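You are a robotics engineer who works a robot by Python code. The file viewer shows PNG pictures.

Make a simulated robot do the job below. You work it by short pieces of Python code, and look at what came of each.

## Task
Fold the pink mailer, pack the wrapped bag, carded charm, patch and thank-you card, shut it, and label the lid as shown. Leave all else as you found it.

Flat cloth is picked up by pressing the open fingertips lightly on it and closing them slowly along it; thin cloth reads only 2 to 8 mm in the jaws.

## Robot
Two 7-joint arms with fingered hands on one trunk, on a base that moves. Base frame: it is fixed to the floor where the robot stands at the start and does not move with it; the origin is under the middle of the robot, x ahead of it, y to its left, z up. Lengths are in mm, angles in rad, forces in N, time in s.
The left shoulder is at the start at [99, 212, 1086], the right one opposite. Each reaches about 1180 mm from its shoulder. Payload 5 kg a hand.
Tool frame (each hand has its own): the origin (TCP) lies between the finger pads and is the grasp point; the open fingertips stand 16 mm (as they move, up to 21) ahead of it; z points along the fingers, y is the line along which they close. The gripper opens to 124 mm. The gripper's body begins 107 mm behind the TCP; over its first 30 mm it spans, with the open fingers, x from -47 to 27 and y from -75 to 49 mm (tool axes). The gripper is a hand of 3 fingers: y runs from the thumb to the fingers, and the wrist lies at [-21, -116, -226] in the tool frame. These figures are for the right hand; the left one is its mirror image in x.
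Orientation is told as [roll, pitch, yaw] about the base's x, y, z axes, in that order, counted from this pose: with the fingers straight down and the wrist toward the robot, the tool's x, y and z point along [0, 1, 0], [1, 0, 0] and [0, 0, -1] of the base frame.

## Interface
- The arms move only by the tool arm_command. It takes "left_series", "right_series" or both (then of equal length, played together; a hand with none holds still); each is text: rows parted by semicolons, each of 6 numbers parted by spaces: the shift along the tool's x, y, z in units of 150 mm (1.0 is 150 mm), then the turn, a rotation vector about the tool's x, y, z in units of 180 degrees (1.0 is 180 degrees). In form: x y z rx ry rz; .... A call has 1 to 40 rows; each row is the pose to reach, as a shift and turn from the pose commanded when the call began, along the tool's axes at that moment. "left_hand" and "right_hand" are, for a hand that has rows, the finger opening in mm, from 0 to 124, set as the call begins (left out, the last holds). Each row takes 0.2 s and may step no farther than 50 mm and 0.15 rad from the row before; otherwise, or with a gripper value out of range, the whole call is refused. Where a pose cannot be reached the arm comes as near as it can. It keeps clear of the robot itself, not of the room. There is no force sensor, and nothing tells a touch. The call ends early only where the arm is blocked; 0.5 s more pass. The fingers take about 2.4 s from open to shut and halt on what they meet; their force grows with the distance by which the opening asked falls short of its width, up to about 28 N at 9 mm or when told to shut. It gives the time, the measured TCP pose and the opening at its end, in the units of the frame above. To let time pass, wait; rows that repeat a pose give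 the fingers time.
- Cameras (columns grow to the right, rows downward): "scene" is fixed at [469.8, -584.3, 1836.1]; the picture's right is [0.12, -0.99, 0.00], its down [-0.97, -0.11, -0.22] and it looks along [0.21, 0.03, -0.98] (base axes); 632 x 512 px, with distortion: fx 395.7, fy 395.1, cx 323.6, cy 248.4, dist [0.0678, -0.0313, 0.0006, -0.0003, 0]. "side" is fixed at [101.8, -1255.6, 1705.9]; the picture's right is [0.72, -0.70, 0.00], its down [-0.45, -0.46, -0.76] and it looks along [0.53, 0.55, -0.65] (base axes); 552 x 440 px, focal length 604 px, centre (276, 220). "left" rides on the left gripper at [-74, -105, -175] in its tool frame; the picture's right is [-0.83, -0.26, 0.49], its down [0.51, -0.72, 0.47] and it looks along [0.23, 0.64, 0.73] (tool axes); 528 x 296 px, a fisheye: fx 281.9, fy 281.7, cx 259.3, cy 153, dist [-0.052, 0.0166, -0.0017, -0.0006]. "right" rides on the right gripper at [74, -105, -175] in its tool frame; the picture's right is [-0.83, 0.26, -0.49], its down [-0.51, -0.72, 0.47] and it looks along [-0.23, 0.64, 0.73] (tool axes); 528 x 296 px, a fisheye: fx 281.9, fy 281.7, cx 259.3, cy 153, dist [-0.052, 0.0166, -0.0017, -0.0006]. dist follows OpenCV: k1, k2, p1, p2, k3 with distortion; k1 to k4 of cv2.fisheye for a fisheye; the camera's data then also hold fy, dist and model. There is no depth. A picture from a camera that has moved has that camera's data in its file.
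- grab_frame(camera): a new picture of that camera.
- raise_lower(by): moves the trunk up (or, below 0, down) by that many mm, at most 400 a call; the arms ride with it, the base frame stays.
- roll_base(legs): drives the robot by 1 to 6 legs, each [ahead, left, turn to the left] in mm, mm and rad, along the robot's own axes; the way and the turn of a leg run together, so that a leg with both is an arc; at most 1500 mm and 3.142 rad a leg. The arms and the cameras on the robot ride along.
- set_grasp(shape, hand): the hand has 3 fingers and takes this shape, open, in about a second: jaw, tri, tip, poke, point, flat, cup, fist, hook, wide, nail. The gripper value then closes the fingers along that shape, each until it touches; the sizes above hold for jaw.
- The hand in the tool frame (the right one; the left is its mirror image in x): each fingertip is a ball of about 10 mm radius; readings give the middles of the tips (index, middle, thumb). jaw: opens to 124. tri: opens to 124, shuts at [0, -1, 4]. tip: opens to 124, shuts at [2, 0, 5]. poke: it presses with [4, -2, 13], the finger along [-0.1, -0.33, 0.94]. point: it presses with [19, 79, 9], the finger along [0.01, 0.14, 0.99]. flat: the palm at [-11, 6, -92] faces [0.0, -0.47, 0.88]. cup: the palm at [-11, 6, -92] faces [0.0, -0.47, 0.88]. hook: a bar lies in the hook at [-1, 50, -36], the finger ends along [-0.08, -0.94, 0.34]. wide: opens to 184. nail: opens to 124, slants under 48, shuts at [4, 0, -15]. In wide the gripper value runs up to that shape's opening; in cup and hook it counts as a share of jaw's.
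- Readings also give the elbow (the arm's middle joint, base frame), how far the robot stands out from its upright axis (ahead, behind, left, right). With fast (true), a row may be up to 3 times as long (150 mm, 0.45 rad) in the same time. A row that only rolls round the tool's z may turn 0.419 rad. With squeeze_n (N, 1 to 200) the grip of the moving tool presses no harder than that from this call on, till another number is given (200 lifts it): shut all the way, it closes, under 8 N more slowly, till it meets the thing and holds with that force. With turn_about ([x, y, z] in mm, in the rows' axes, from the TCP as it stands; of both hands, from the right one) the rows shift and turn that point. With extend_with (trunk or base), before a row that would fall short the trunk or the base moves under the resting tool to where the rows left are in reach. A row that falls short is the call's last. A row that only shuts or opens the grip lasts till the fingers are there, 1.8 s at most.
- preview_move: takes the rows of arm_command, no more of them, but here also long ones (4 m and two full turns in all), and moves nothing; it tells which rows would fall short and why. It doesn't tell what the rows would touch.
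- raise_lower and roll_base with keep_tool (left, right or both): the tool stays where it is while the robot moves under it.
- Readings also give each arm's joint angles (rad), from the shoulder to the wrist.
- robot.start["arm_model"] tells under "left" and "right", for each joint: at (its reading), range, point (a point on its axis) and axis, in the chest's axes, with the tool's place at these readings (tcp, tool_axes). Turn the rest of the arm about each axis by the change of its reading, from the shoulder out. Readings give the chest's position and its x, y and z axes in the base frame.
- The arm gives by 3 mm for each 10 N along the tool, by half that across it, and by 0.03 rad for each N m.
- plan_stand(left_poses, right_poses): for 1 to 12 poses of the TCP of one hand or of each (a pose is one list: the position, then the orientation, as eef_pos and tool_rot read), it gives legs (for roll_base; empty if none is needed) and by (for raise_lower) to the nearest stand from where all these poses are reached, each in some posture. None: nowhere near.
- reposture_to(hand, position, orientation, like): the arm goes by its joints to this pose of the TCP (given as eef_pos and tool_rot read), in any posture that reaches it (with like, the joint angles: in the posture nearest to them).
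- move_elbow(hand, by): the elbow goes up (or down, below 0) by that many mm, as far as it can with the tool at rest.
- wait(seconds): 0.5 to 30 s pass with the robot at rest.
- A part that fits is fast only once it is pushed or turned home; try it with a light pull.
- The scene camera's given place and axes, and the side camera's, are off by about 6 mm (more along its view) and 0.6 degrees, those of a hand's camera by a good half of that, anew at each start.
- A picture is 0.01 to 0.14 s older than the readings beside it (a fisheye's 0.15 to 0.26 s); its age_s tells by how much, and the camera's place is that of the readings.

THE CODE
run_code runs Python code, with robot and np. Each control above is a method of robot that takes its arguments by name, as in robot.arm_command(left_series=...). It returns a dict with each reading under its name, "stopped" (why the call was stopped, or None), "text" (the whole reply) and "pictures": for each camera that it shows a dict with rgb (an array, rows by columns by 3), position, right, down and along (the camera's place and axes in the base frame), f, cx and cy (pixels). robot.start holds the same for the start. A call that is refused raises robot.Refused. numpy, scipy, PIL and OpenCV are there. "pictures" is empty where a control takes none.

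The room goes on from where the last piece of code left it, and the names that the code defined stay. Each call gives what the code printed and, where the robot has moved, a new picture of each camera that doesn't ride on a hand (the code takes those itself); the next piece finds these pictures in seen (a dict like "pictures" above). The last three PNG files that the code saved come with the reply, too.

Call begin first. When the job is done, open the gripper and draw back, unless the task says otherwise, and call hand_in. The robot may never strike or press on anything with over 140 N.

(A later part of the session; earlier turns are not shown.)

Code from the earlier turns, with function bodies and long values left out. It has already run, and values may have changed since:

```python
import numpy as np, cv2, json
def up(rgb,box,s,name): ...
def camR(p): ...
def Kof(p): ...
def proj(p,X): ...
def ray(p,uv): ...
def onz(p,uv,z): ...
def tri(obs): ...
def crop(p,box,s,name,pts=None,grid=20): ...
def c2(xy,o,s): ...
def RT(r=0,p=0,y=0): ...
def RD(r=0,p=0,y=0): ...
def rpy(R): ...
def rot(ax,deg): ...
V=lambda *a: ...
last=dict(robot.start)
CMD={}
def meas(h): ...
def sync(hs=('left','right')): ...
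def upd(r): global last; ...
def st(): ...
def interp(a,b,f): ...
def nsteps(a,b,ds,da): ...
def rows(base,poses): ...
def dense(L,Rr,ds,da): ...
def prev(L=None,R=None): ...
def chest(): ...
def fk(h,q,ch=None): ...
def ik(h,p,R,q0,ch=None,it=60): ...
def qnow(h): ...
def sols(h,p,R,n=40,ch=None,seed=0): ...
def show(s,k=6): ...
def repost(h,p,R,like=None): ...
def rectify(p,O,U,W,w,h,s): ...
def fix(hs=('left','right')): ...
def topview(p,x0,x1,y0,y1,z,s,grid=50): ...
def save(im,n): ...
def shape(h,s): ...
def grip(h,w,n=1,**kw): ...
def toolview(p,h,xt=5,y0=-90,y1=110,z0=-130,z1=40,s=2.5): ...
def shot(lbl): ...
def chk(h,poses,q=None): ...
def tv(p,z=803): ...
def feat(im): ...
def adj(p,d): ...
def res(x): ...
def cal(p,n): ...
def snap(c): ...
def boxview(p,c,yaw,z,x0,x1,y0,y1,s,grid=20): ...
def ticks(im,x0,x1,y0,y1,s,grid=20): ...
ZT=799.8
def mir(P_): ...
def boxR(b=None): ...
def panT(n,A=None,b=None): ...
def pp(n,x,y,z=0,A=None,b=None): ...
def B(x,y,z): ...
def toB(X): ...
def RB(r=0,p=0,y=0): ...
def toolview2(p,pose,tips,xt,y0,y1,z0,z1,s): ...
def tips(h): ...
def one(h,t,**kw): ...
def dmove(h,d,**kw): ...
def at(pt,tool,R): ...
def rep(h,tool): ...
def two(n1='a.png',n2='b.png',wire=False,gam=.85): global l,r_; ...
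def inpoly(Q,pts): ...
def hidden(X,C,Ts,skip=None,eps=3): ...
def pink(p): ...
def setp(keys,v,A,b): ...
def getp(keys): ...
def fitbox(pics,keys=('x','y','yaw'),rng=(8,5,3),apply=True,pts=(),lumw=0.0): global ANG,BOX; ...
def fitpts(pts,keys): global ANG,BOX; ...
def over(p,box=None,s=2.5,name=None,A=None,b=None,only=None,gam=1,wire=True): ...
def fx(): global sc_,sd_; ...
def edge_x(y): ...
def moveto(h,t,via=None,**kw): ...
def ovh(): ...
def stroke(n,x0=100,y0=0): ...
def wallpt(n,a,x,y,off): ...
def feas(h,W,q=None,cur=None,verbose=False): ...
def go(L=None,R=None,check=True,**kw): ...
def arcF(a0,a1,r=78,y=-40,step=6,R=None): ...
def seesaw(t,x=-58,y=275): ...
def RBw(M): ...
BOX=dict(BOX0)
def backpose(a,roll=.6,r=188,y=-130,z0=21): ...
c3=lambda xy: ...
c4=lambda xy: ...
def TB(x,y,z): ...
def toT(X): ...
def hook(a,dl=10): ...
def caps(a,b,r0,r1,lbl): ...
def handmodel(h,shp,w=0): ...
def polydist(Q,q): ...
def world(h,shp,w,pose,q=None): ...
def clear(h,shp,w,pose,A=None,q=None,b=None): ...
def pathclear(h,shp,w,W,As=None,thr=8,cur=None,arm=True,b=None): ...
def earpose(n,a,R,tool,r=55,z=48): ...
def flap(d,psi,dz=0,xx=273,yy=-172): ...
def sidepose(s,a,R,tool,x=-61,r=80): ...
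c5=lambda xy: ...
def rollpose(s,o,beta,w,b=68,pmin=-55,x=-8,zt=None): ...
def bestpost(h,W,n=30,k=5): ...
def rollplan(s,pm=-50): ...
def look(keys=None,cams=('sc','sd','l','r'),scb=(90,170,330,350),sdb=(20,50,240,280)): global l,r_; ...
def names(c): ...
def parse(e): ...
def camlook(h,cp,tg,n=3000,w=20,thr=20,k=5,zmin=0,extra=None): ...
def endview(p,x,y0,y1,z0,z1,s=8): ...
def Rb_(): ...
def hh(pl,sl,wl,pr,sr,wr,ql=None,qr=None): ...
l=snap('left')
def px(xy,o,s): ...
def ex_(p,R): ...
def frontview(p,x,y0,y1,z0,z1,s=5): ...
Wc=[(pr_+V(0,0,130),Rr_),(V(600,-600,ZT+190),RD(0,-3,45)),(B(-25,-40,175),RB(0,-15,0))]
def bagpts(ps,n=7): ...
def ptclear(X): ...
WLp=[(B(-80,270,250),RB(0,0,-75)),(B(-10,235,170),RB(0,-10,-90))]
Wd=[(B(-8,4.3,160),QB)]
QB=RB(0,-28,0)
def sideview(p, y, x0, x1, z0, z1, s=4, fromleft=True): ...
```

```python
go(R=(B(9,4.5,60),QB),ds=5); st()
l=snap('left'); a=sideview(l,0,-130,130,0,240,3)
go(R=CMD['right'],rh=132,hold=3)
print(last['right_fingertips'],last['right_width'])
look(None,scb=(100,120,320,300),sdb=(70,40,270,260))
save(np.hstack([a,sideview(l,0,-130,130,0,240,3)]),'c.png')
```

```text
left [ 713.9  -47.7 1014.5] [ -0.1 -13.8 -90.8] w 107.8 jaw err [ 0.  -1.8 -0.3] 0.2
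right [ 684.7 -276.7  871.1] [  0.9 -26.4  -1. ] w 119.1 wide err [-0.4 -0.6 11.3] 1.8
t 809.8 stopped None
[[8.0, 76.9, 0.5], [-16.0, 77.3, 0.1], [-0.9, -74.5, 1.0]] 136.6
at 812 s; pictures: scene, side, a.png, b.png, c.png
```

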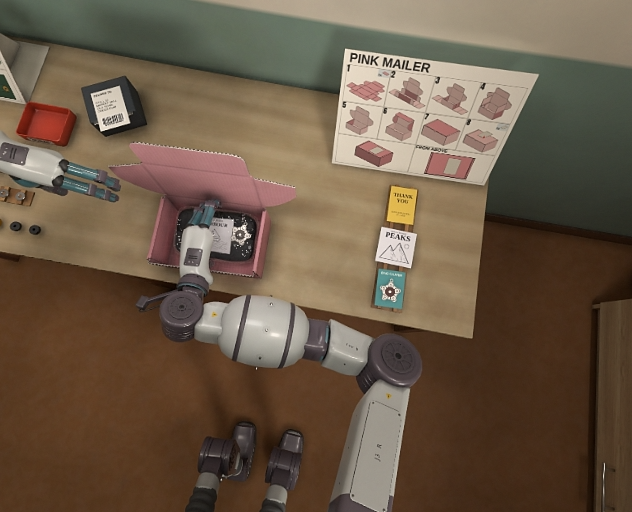

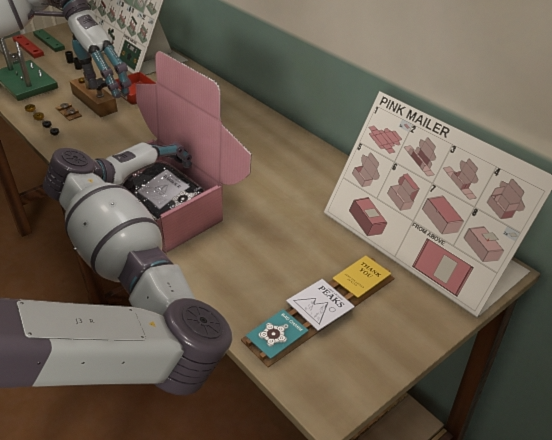

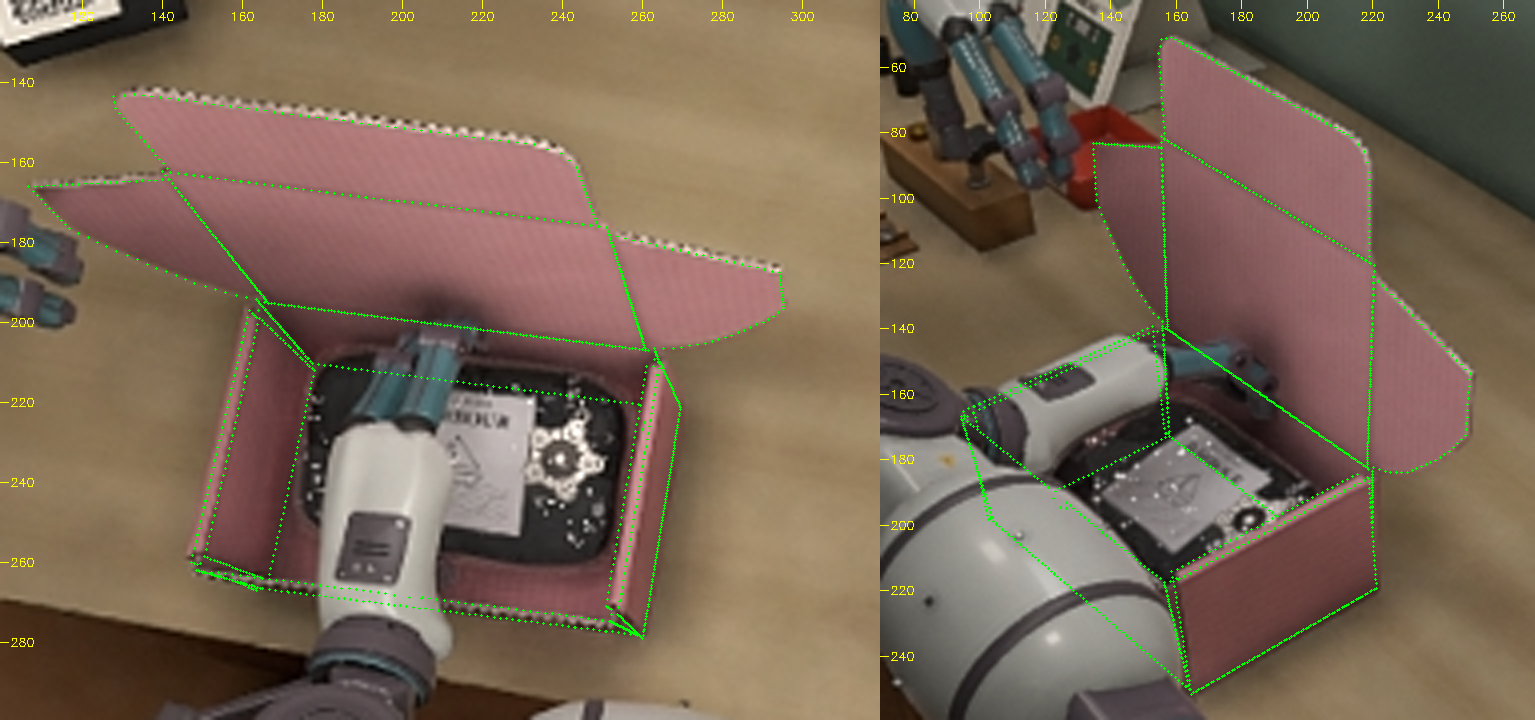

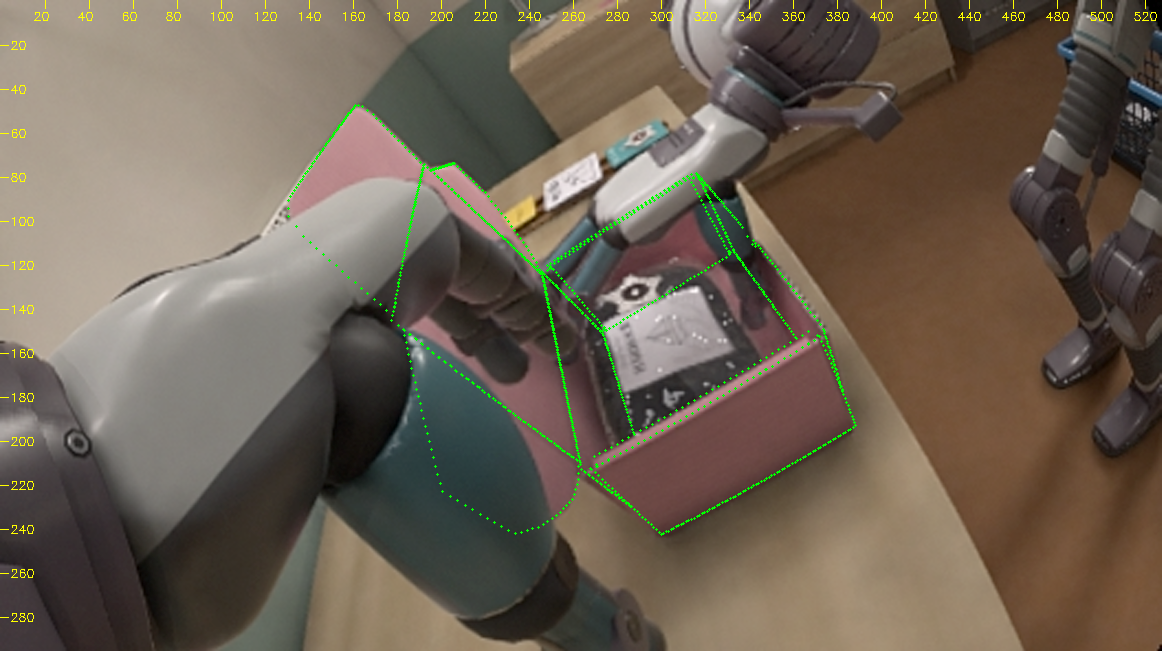

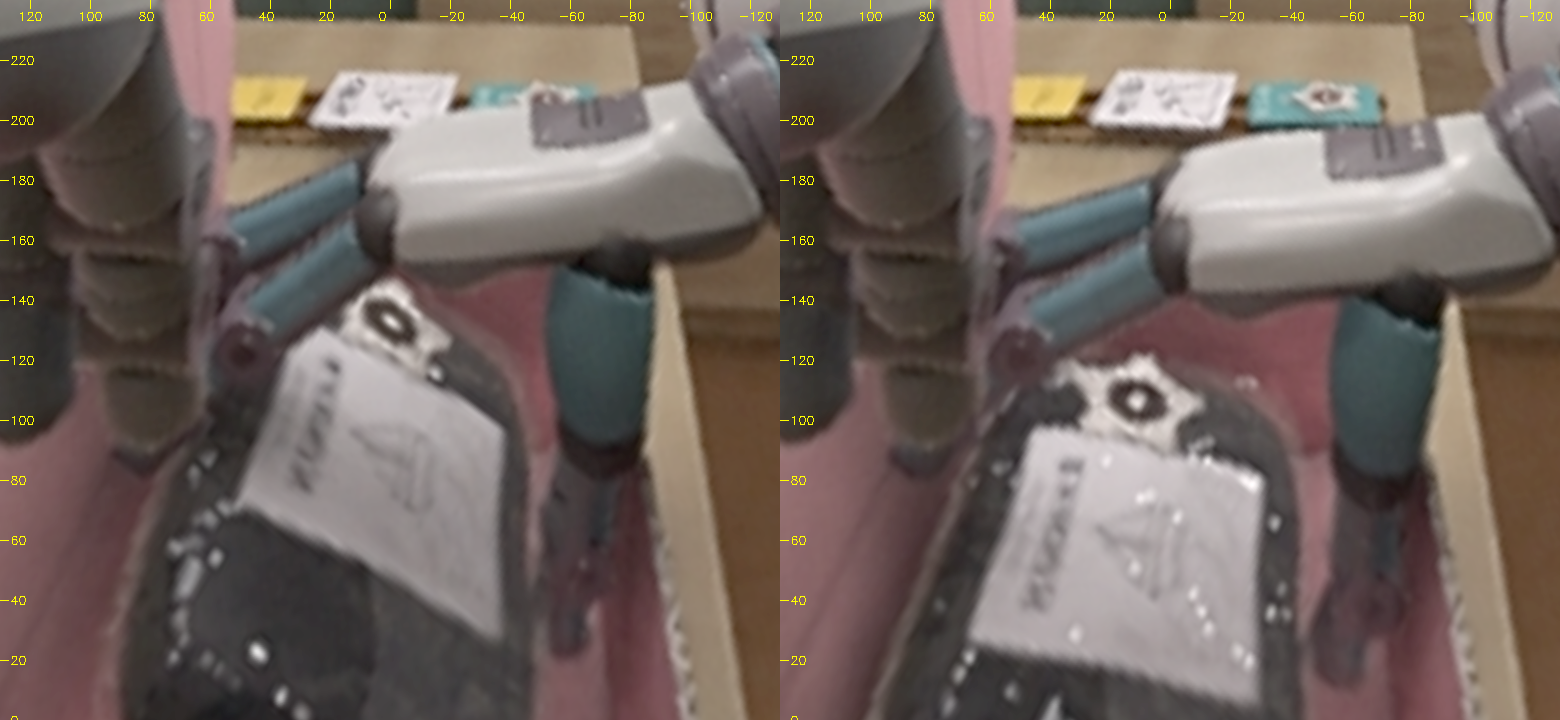

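```python
go(R=[(B(6,4.5,75),QB),(B(4,4.5,110),QB)],ds=8)
go(R=[(B(-10,4.5,170),QB),(B(-120,-120,230),RB(0,-15,20))])
look(('x','y','yaw'),scb=(100,120,320,300),sdb=(70,40,270,260))
def boxtop(p,z,s=4,m=20):
    im=rectify(p,B(80+m,125+m,z),Rb_()@V(0,-1,0),Rb_()@V(-1,0,0),250+2*m,160+2*m,s).copy()
    im=np.clip((im/255.)**0.75*255,0,255).astype(np.uint8)
    for y in range(-140,141,20):
        X=int((125+m-y)*s); cv2.line(im,(X,0),(X,8),(255,255,0),1); cv2.putText(im,str(y),(X-12,20),0,.4,(255,255,0),1)
    for x_ in range(-80,81,20):
        Y=int((80+m-x_)*s); cv2.line(im,(0,Y),(8,Y),(255,255,0),1); cv2.putText(im,str(x_),(10,Y+4),0,.4,(255,255,0),1)
    return im
save(np.hstack([boxtop(sc_,46,3),boxtop(l,46,3)]),'c.png')
```

```text
fit {'x': 679.0, 'y': -279.1, 'yaw': -0.6} n 719 med 0.79
at 816 s; pictures: scene, side, a.png, b.png, c.png
```

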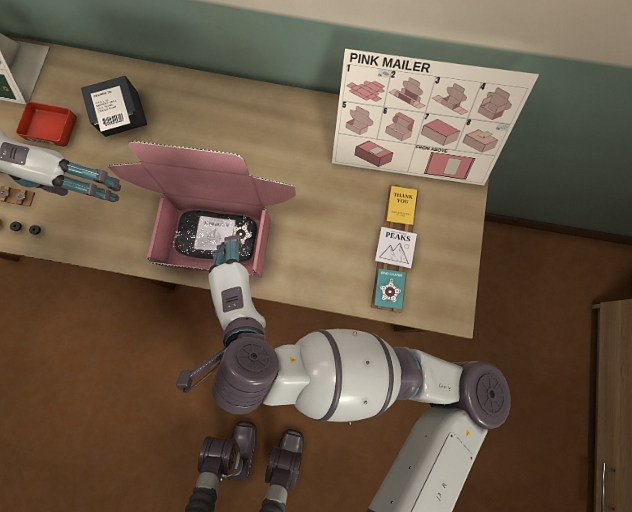

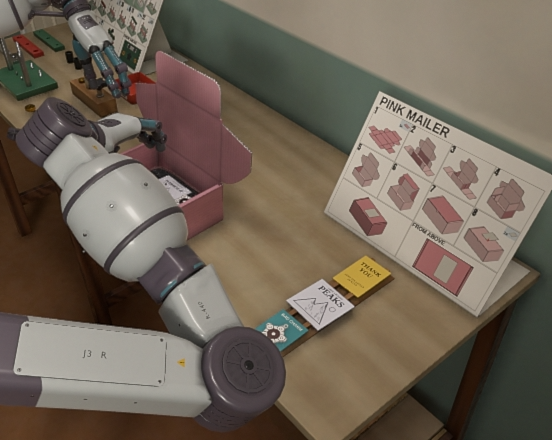

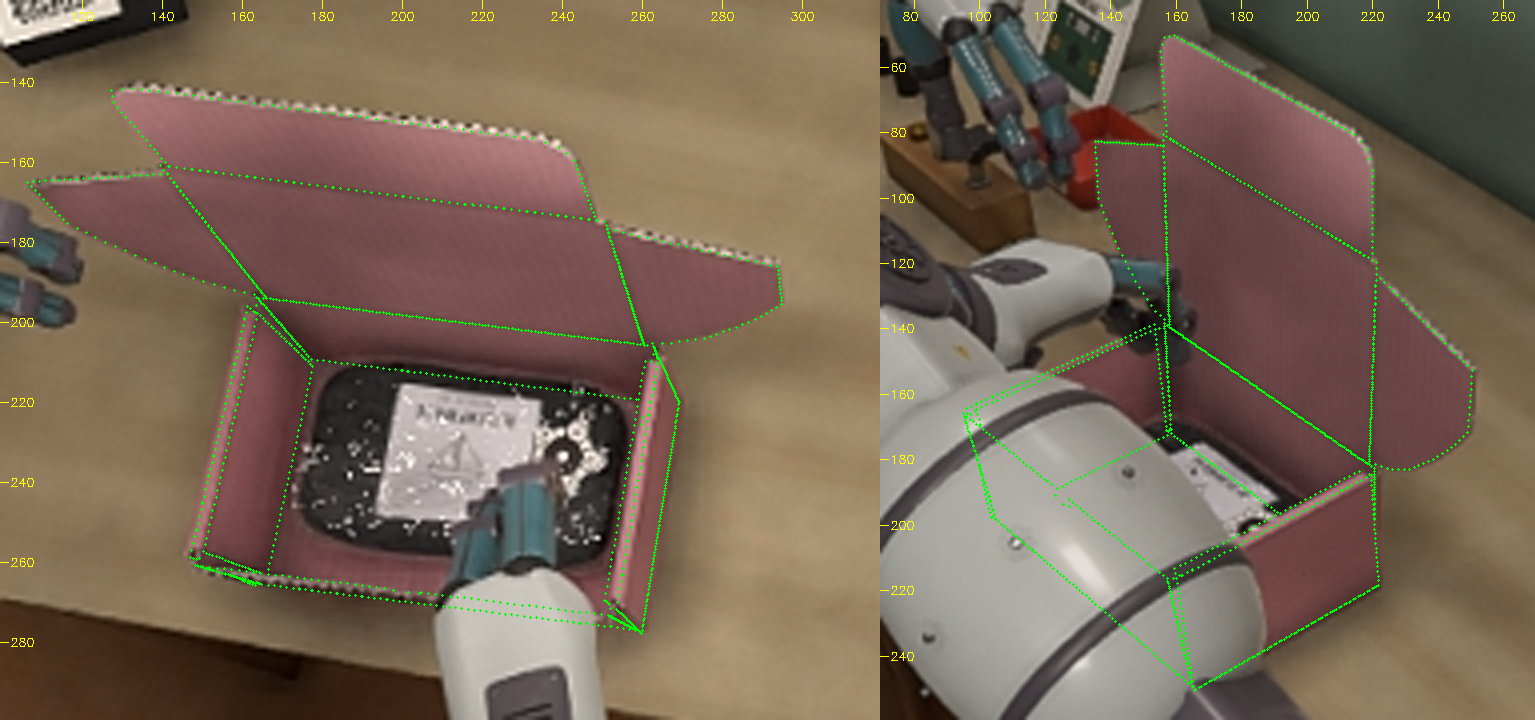

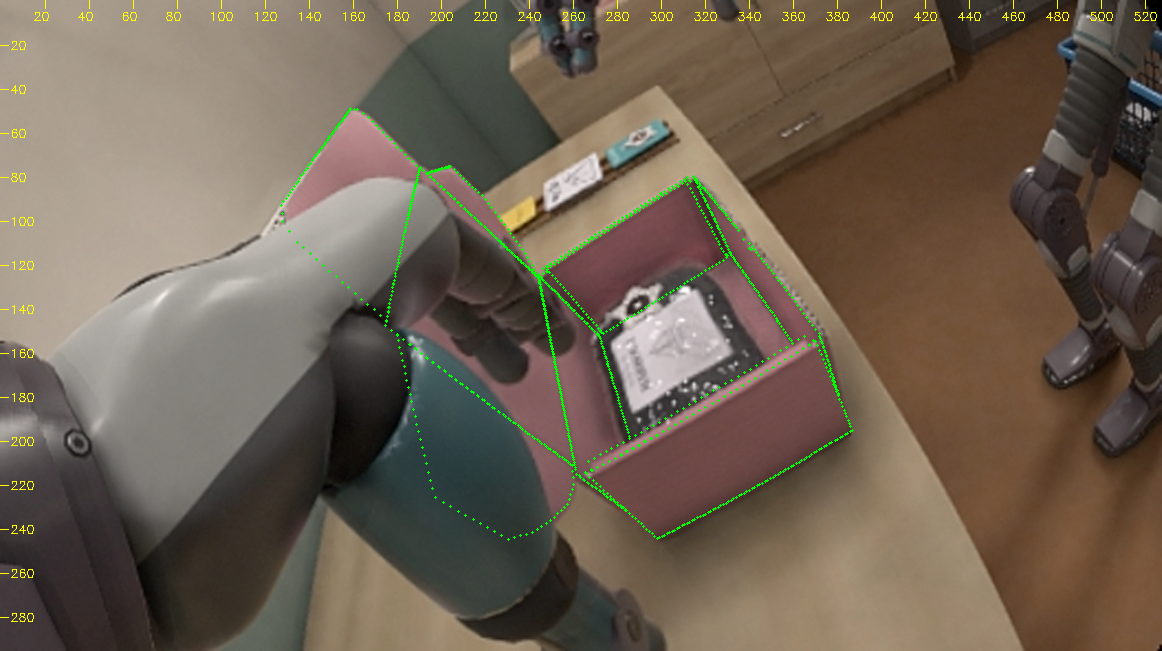

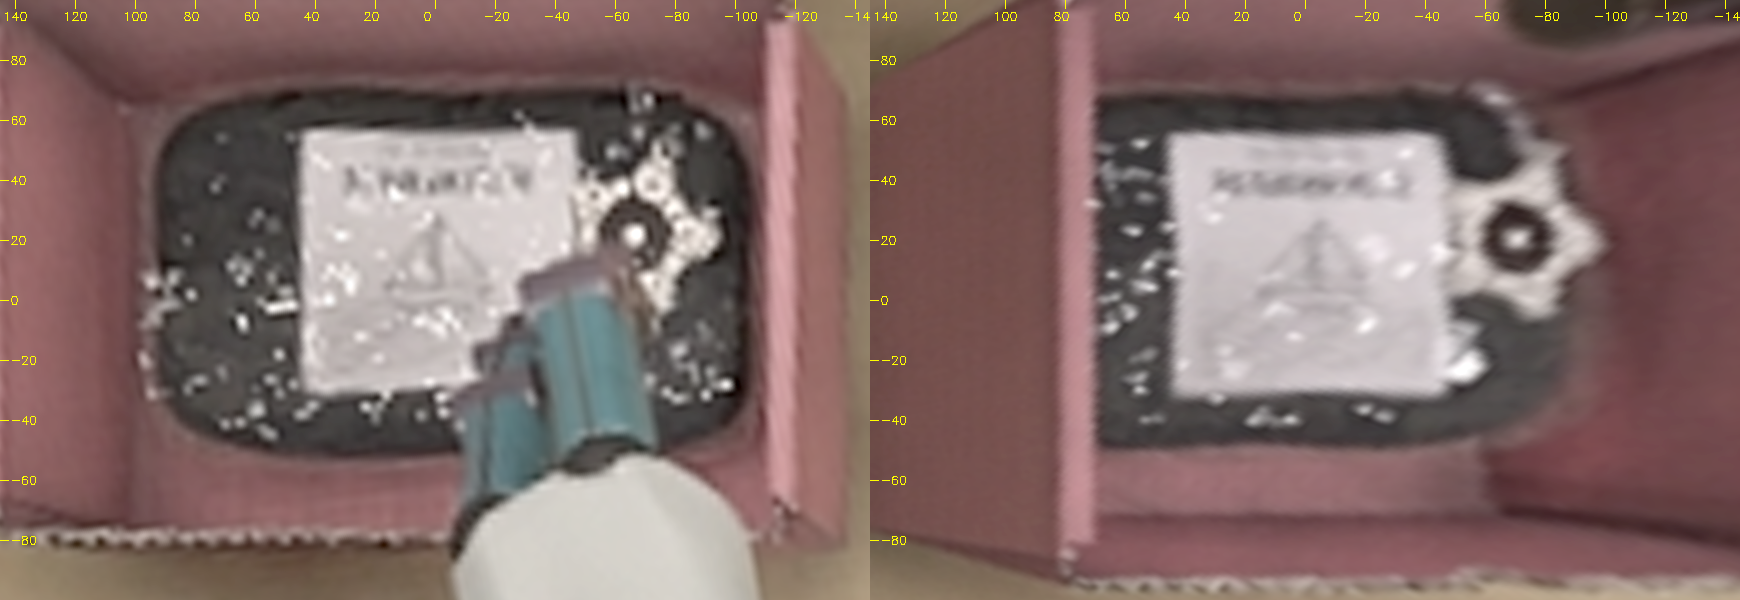

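```python
sync()
CH=V(608.5,-741,ZT+17.3); QC=RD(0,0,88.2)
PC=(V(604,-740.8,ZT+21),QC)
QD=RB(0,0,87)
Wk=[(V(560,-640,1010),RD(0,0,70)),(PC[0]+V(0,0,50),QC),PC,(PC[0]+V(0,0,140),QC),(B(-10,-100,170),QD),(B(-2,58,160),QD),(B(-2,58,55),QD)]
print(feas('right',Wk,verbose=True)); pathclear('right','jaw',74,Wk,thr=20)
WLp=[(B(-30,300,260),RB(0,-10,-85))]
print(hh(WLp[0],'jaw',108,Wk[-2],'jaw',74))
go(L=WLp)
shape('right','jaw')
go(R=Wk[:2],rh=86); fix(['right'])
print(last['right_fingertips'],np.round(tips('right')-V(0,0,ZT),1).tolist(),last['right_elbow'])
fx(); r_=snap('right')
over(r_,None,2.4,'a.png',gam=.7,wire=False)
a=crop(sc_,(340,200,500,350),5,None); b=crop(sd_,(210,250,400,400),5,None); save(np.hstack([a,b]),'b.png')
```

```text
right ok margin 0.09 lowest elbow 1003 [1.63, 0.22, -1.19, 1.5, 1.36, -1.19, -0.44]
True
right clear: middle1/iL -12@6, middle2/iL -12@6, middle1/rL -11@6, middle2/rL -9@6, middle1/eBL -9@6, middle2/eBL -8@6, middle1/oL -6@6, middle2/oL -6@6, index1/iL -6@6, index2/iL -5@6, index2/rL -4@6, index1/rL -3@6, middletip/iL -2@6, indextip/iL -2@6, middletip/rL -1@6, index2/eFL -1@6, index1/eFL -0@6, indextip/rL -0@6, middletip/eBL 1@6, indextip/eFL 2@6, index1/oL 2@6, index2/oL 2@6, middletip/oL 5@6, indextip/oL 6@6, indextip/table 6@2, middletip/table 6@2, thumbtip/table 7@2, index2/eBL 7@6, indextip/eBL 8@6, index1/eBL 9@6, middle1/eFL 12@6, middle2/eFL 12@6, middletip/eFL 14@6, middle2/table 19@2, index2/table 19@2
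(np.float64(115.1676649788398), 'middletip', 'middle1')
[[7.9, 52.0, 5.0], [-15.7, 53.1, 4.1], [0.4, -54.0, 3.1]] [[597.9, -686.9, 64.8], [621.5, -686.5, 65.6], [602.3, -793.1, 66.5]] [219.6, -1029.8, 1052.4]
at 822 s; pictures: scene, side, a.png, b.png
```

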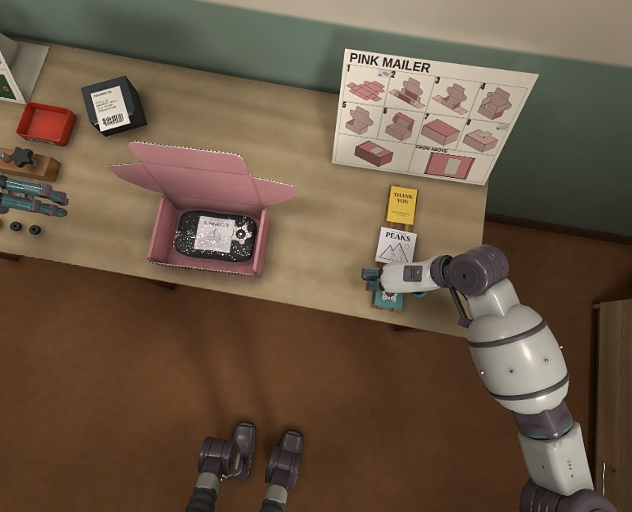

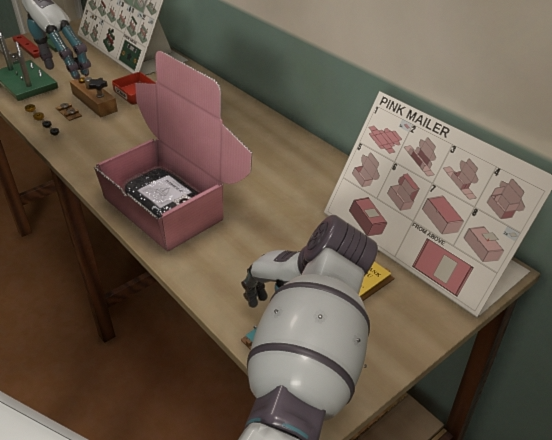

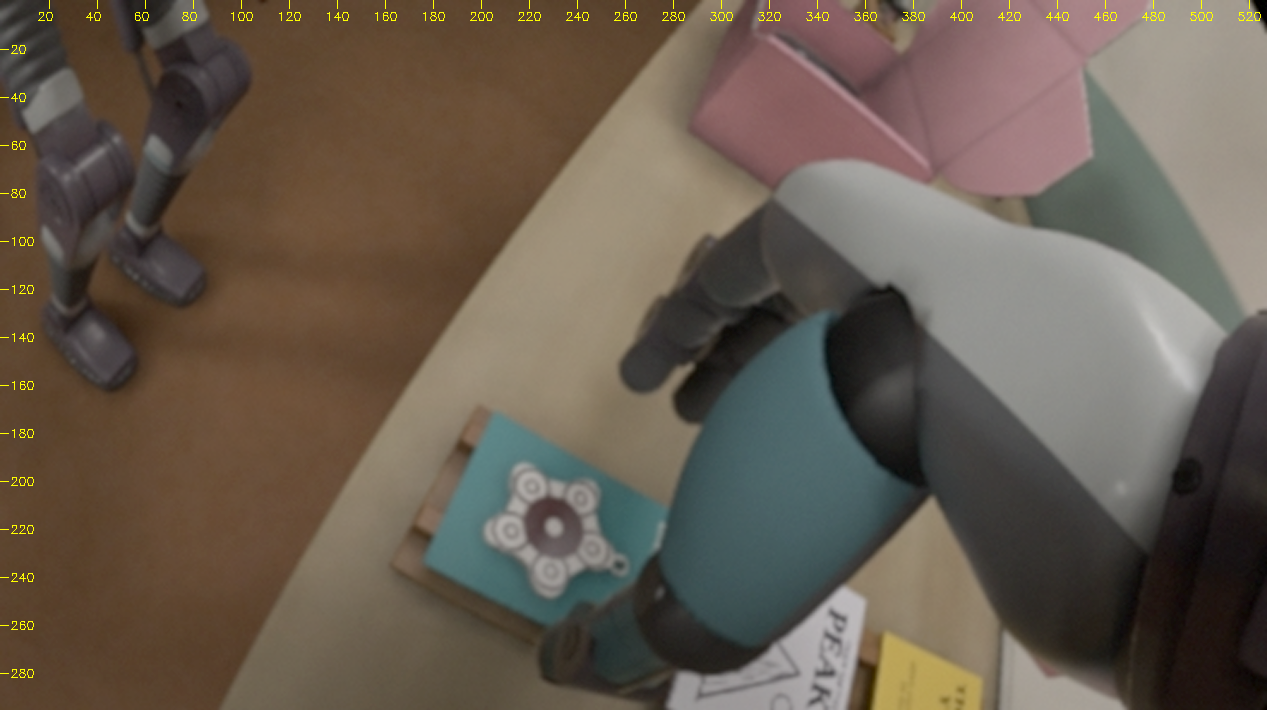

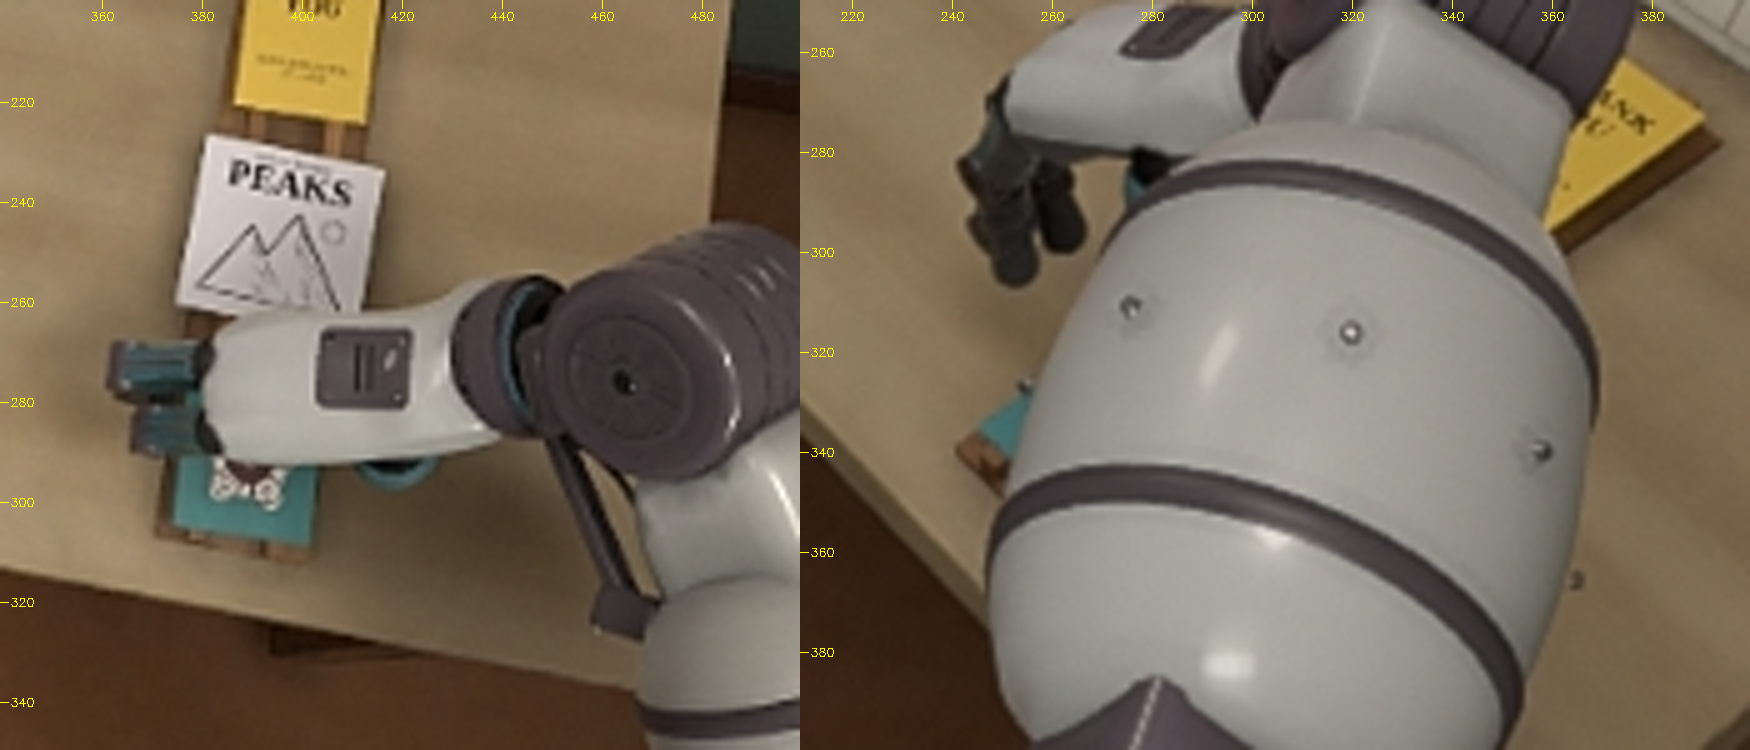

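```python
go(R=(PC[0]+V(0,0,12),QC),ds=15); fix(['right']); go(R=PC,ds=6)
print(np.round(tips('right')-V(0,0,ZT),1).tolist())
grip('right',50,n=5,squeeze_n=7)
print(last['right_width'],last['right_fingertips'],np.round(tips('right')-V(0,0,ZT),1).tolist())
GC=meas('right'); r_=snap('right'); a=over(r_,(140,100,340,296),4,None,gam=.7,wire=False)
go(R=(PC[0]+V(0,0,32),QC),ds=8)
print(last['right_width'],last['right_fingertips'])
r_=snap('right'); save(np.hstack([a,over(r_,(140,100,340,296),4,None,gam=.7,wire=False)]),'a.png')
```

```text
[[597.8, -689.5, 17.3], [621.5, -689.1, 18.4], [602.1, -795.7, 19.7]]
64.8 [[8.6, 41.1, 5.0], [-16.0, 40.7, 4.7], [-0.7, -45.0, 4.2]] [[596.6, -700.3, 17.7], [621.2, -701.4, 18.2], [603.2, -786.6, 19.0]]
50.7 [[9.5, 35.7, 4.8], [-15.0, 34.5, 4.8], [0.0, -36.0, 3.8]]
at 827 s; pictures: scene, side, a.png
```

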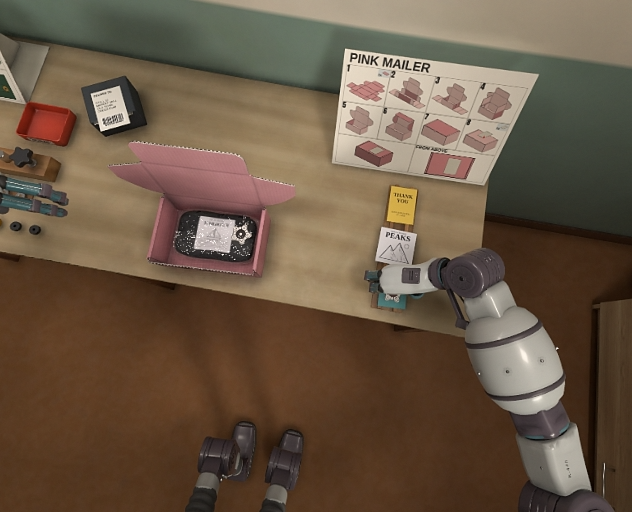

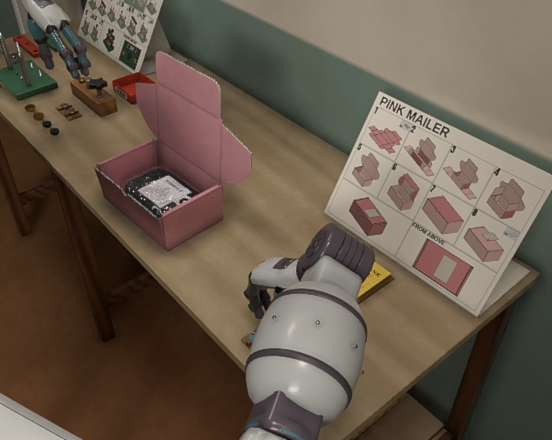

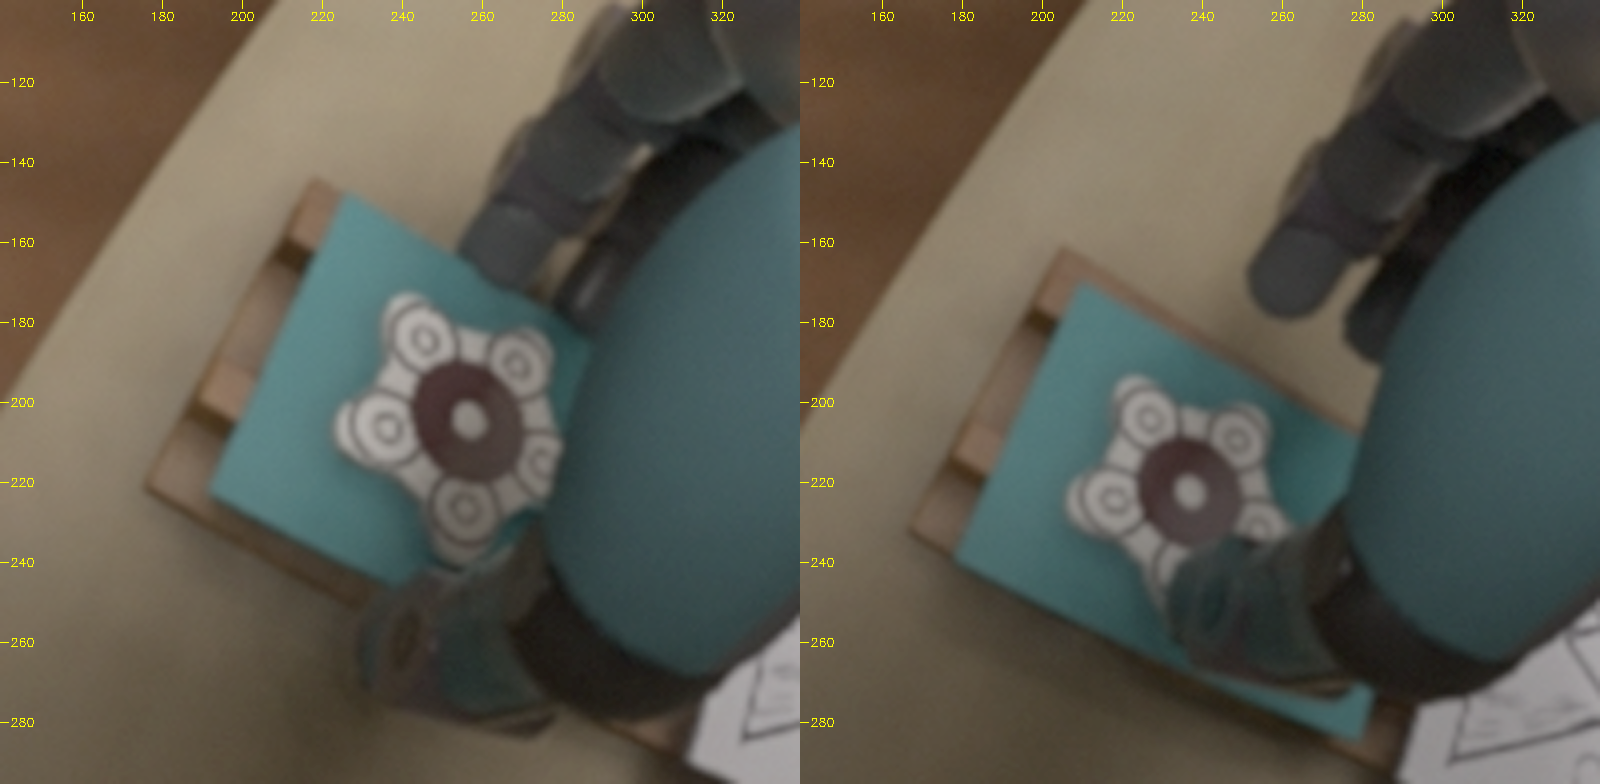

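```python
def corners(p,uvs,z): return np.array([onz(p,uv,ZT+z) for uv in uvs])
print(corners(r_,[px((1078-800,280),(140,100),4),px((953-800,558),(140,100),4),px((1363-800,740),(140,100),4)],17.3)-V(0,0,ZT))
go(R=(PC[0]+V(0,-4,32),QC),rh=88,hold=3); fix(['right'])
r_=snap('right'); a=topview(r_,540,680,-810,-680,ZT+17.3,5,grid=10)
go(R=(V(604,-744.5,ZT+17),QC),ds=6)
print(np.round(tips('right')-V(0,0,ZT),1).tolist()); st()
r_=snap('right'); b=topview(r_,540,680,-810,-680,ZT+17.3,5,grid=10)
save(np.hstack([a,b]),'a.png')
```

```text
[[ 561.6 -711.1   17.3]
 [ 560.5 -781.4   17.3]
 [ 657.6 -782.9   17.3]]
[[595.2, -692.1, 12.3], [621.6, -692.6, 11.5], [602.4, -798.8, 12.1]]
left [ 653.7   22.  1060.1] [  0.2 -10.  -85.8] w 107.8 jaw err [1.4 0.8 0.3] 0.3
right [ 603.5 -744.4  816.3] [ 0.3 -0.2 88.3] w 87.9 jaw err [-0.5  0.1 -0.5] 0.4
t 830.7 stopped None
at 831 s; pictures: scene, side, a.png
```

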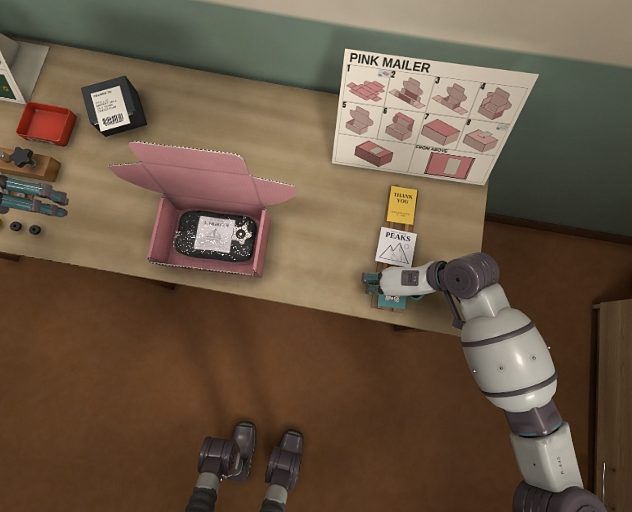

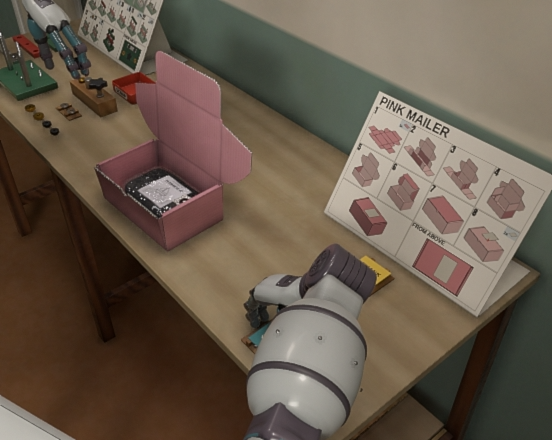

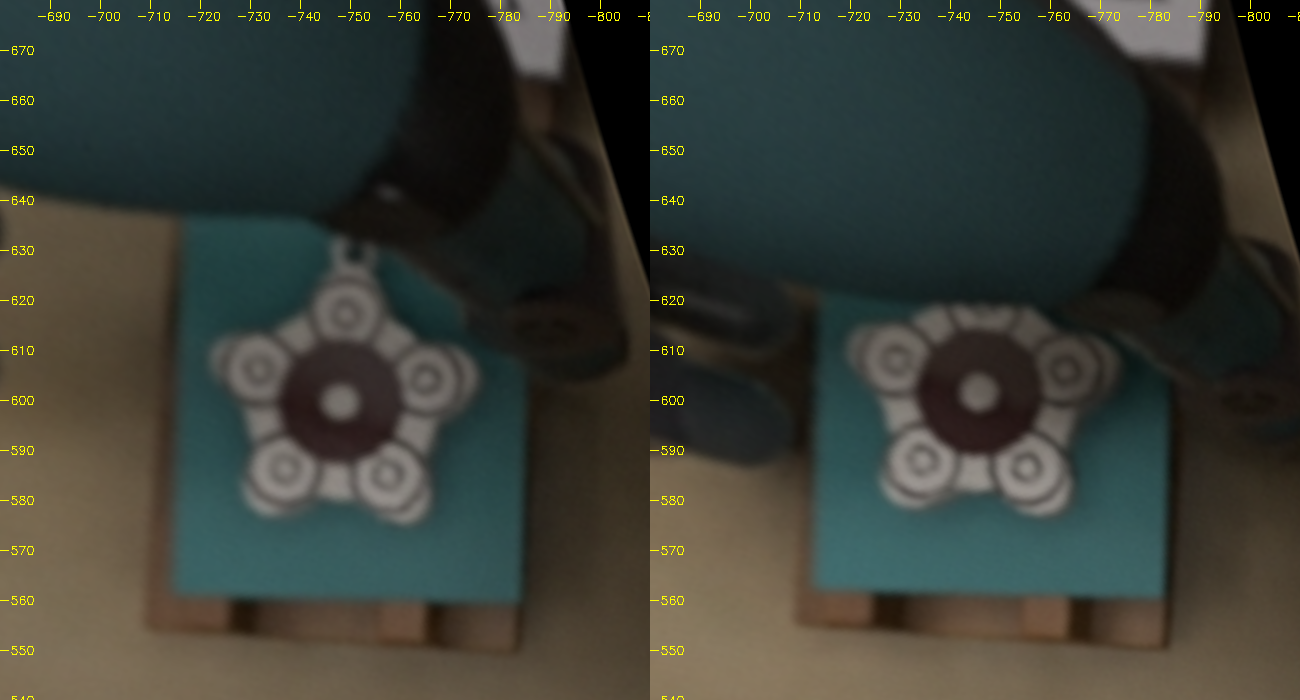

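```python
go(R=(V(604,-745,ZT+18.8),QC))
print(np.round(tips('right')-V(0,0,ZT),1).tolist())
grip('right',56,n=5,squeeze_n=7)
print(last['right_width'],last['right_fingertips'],np.round(tips('right')-V(0,0,ZT),1).tolist())
GC=meas('right'); r_=snap('right'); a=over(r_,(140,100,340,296),4,None,gam=.7,wire=False)
go(R=(CMD['right'][0]+V(0,0,24),QC),ds=6)
print(last['right_width'],last['right_fingertips'])
r_=snap('right'); save(np.hstack([a,over(r_,(140,100,340,296),4,None,gam=.7,wire=False)]),'a.png')
```

```text
[[595.3, -693.9, 13.4], [621.7, -694.4, 12.7], [602.5, -800.6, 13.3]]
57.6 [[9.2, 36.1, 5.2], [-15.7, 38.9, 5.4], [0.3, -40.9, 3.1]] [[595.5, -708.6, 14.1], [620.4, -706.6, 13.8], [602.1, -785.9, 15.7]]
56.5 [[8.2, 36.3, 5.4], [-14.9, 36.8, 4.2], [-0.4, -41.1, 4.1]]
at 835 s; pictures: scene, side, a.png
```

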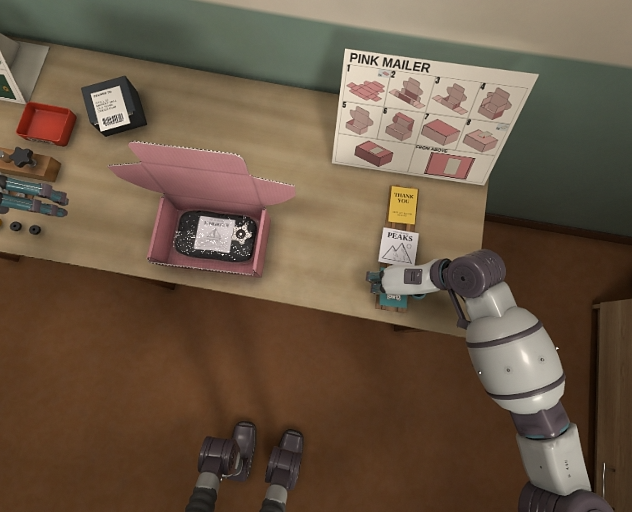

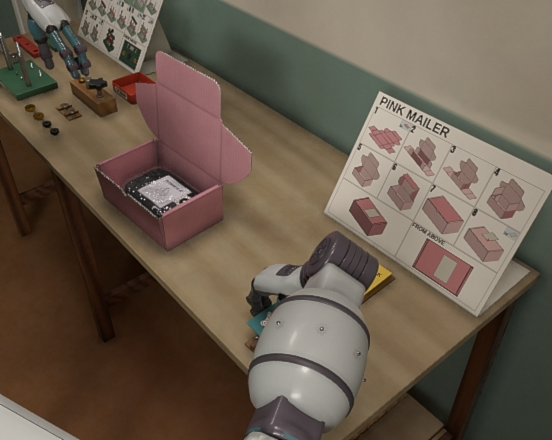

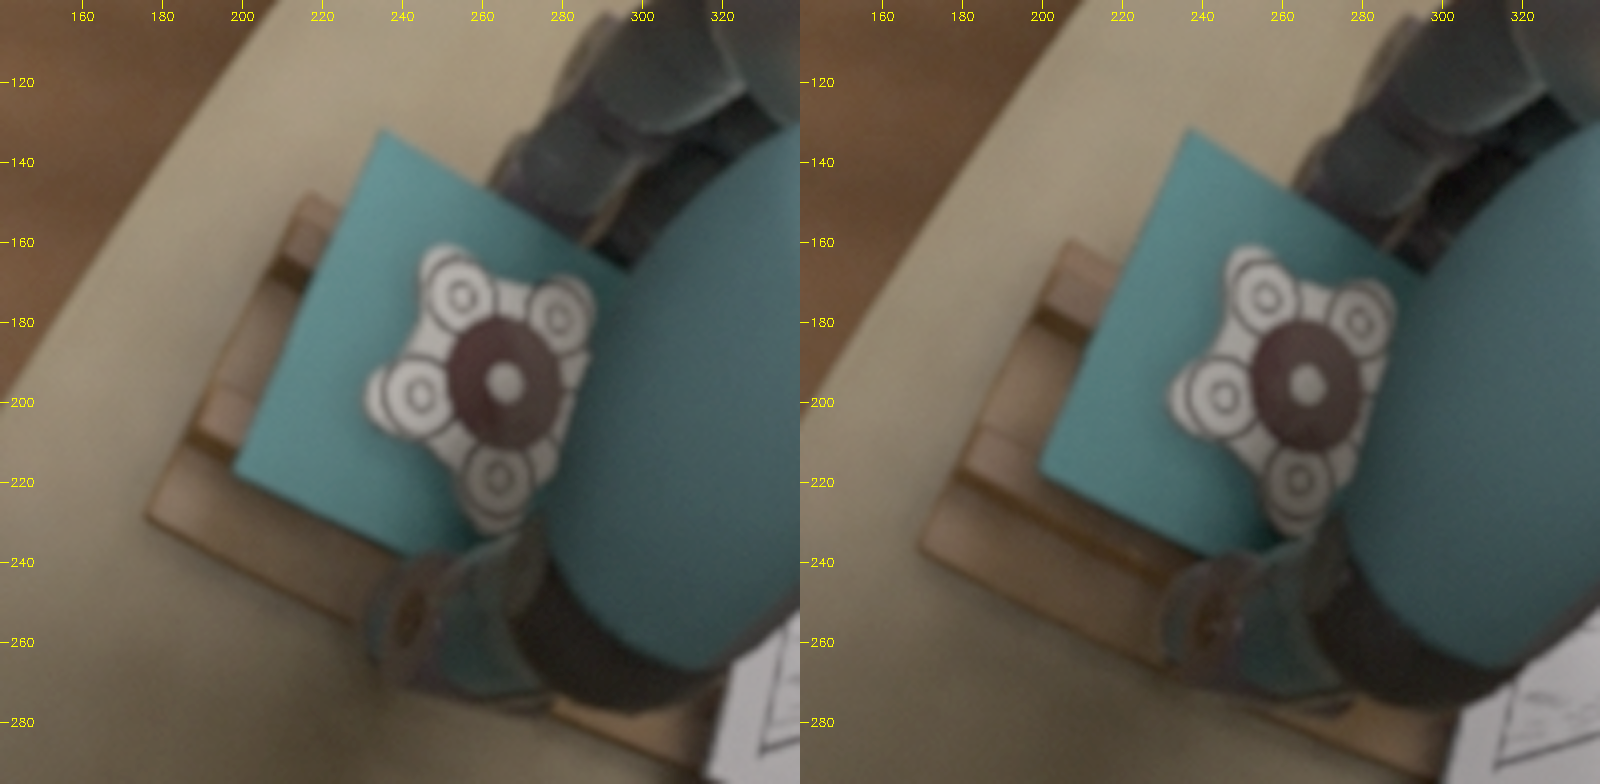

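```python
grip('right',50,n=3,squeeze_n=4)
print(last['right_width'],last['right_fingertips'])
r_=snap('right'); a=over(r_,(140,100,340,296),4,None,gam=.7,wire=False)
Wk=[(CMD['right'][0]+V(0,0,120),QC),(B(-10,-120,165),QD),(B(-2,34,160),QD)]
pathclear('right','jaw',74,Wk+[(B(-2,34,66),QD)],thr=20)
print(hh(CMD['left'],'jaw',108,Wk[-1],'jaw',74))
go(R=Wk,ds=18,da=.06); fix(['right'])
print(last['right_width'],last['right_fingertips'])
look(None,scb=(100,120,320,300),sdb=(70,40,270,260))
save(np.hstack([a,over(r_,(140,100,340,296),4,None,gam=.7,wire=False)]),'c.png')
```

```text
53.2 [[8.2, 36.3, 5.4], [-15.2, 35.6, 5.0], [0.5, -40.0, 3.9]]
right clear: middle1/iL 11@3, middle1/rL 11@3, middle2/iL 11@3, middle2/rL 11@3, middle1/eBL 17@3, middle2/eBL 17@3, middle1/oL 18@3, middle2/oL 19@3, index1/iL 19@3, index1/rL 19@3, index2/iL 19@3, index2/rL 19@3
(np.float64(137.27230645506455), 'middletip', 'middle1')
49.3 [[7.6, 33.8, 5.4], [-16.2, 34.5, 4.0], [-0.1, -35.6, 3.0]]
at 844 s; pictures: scene, side, a.png, b.png, c.png
```

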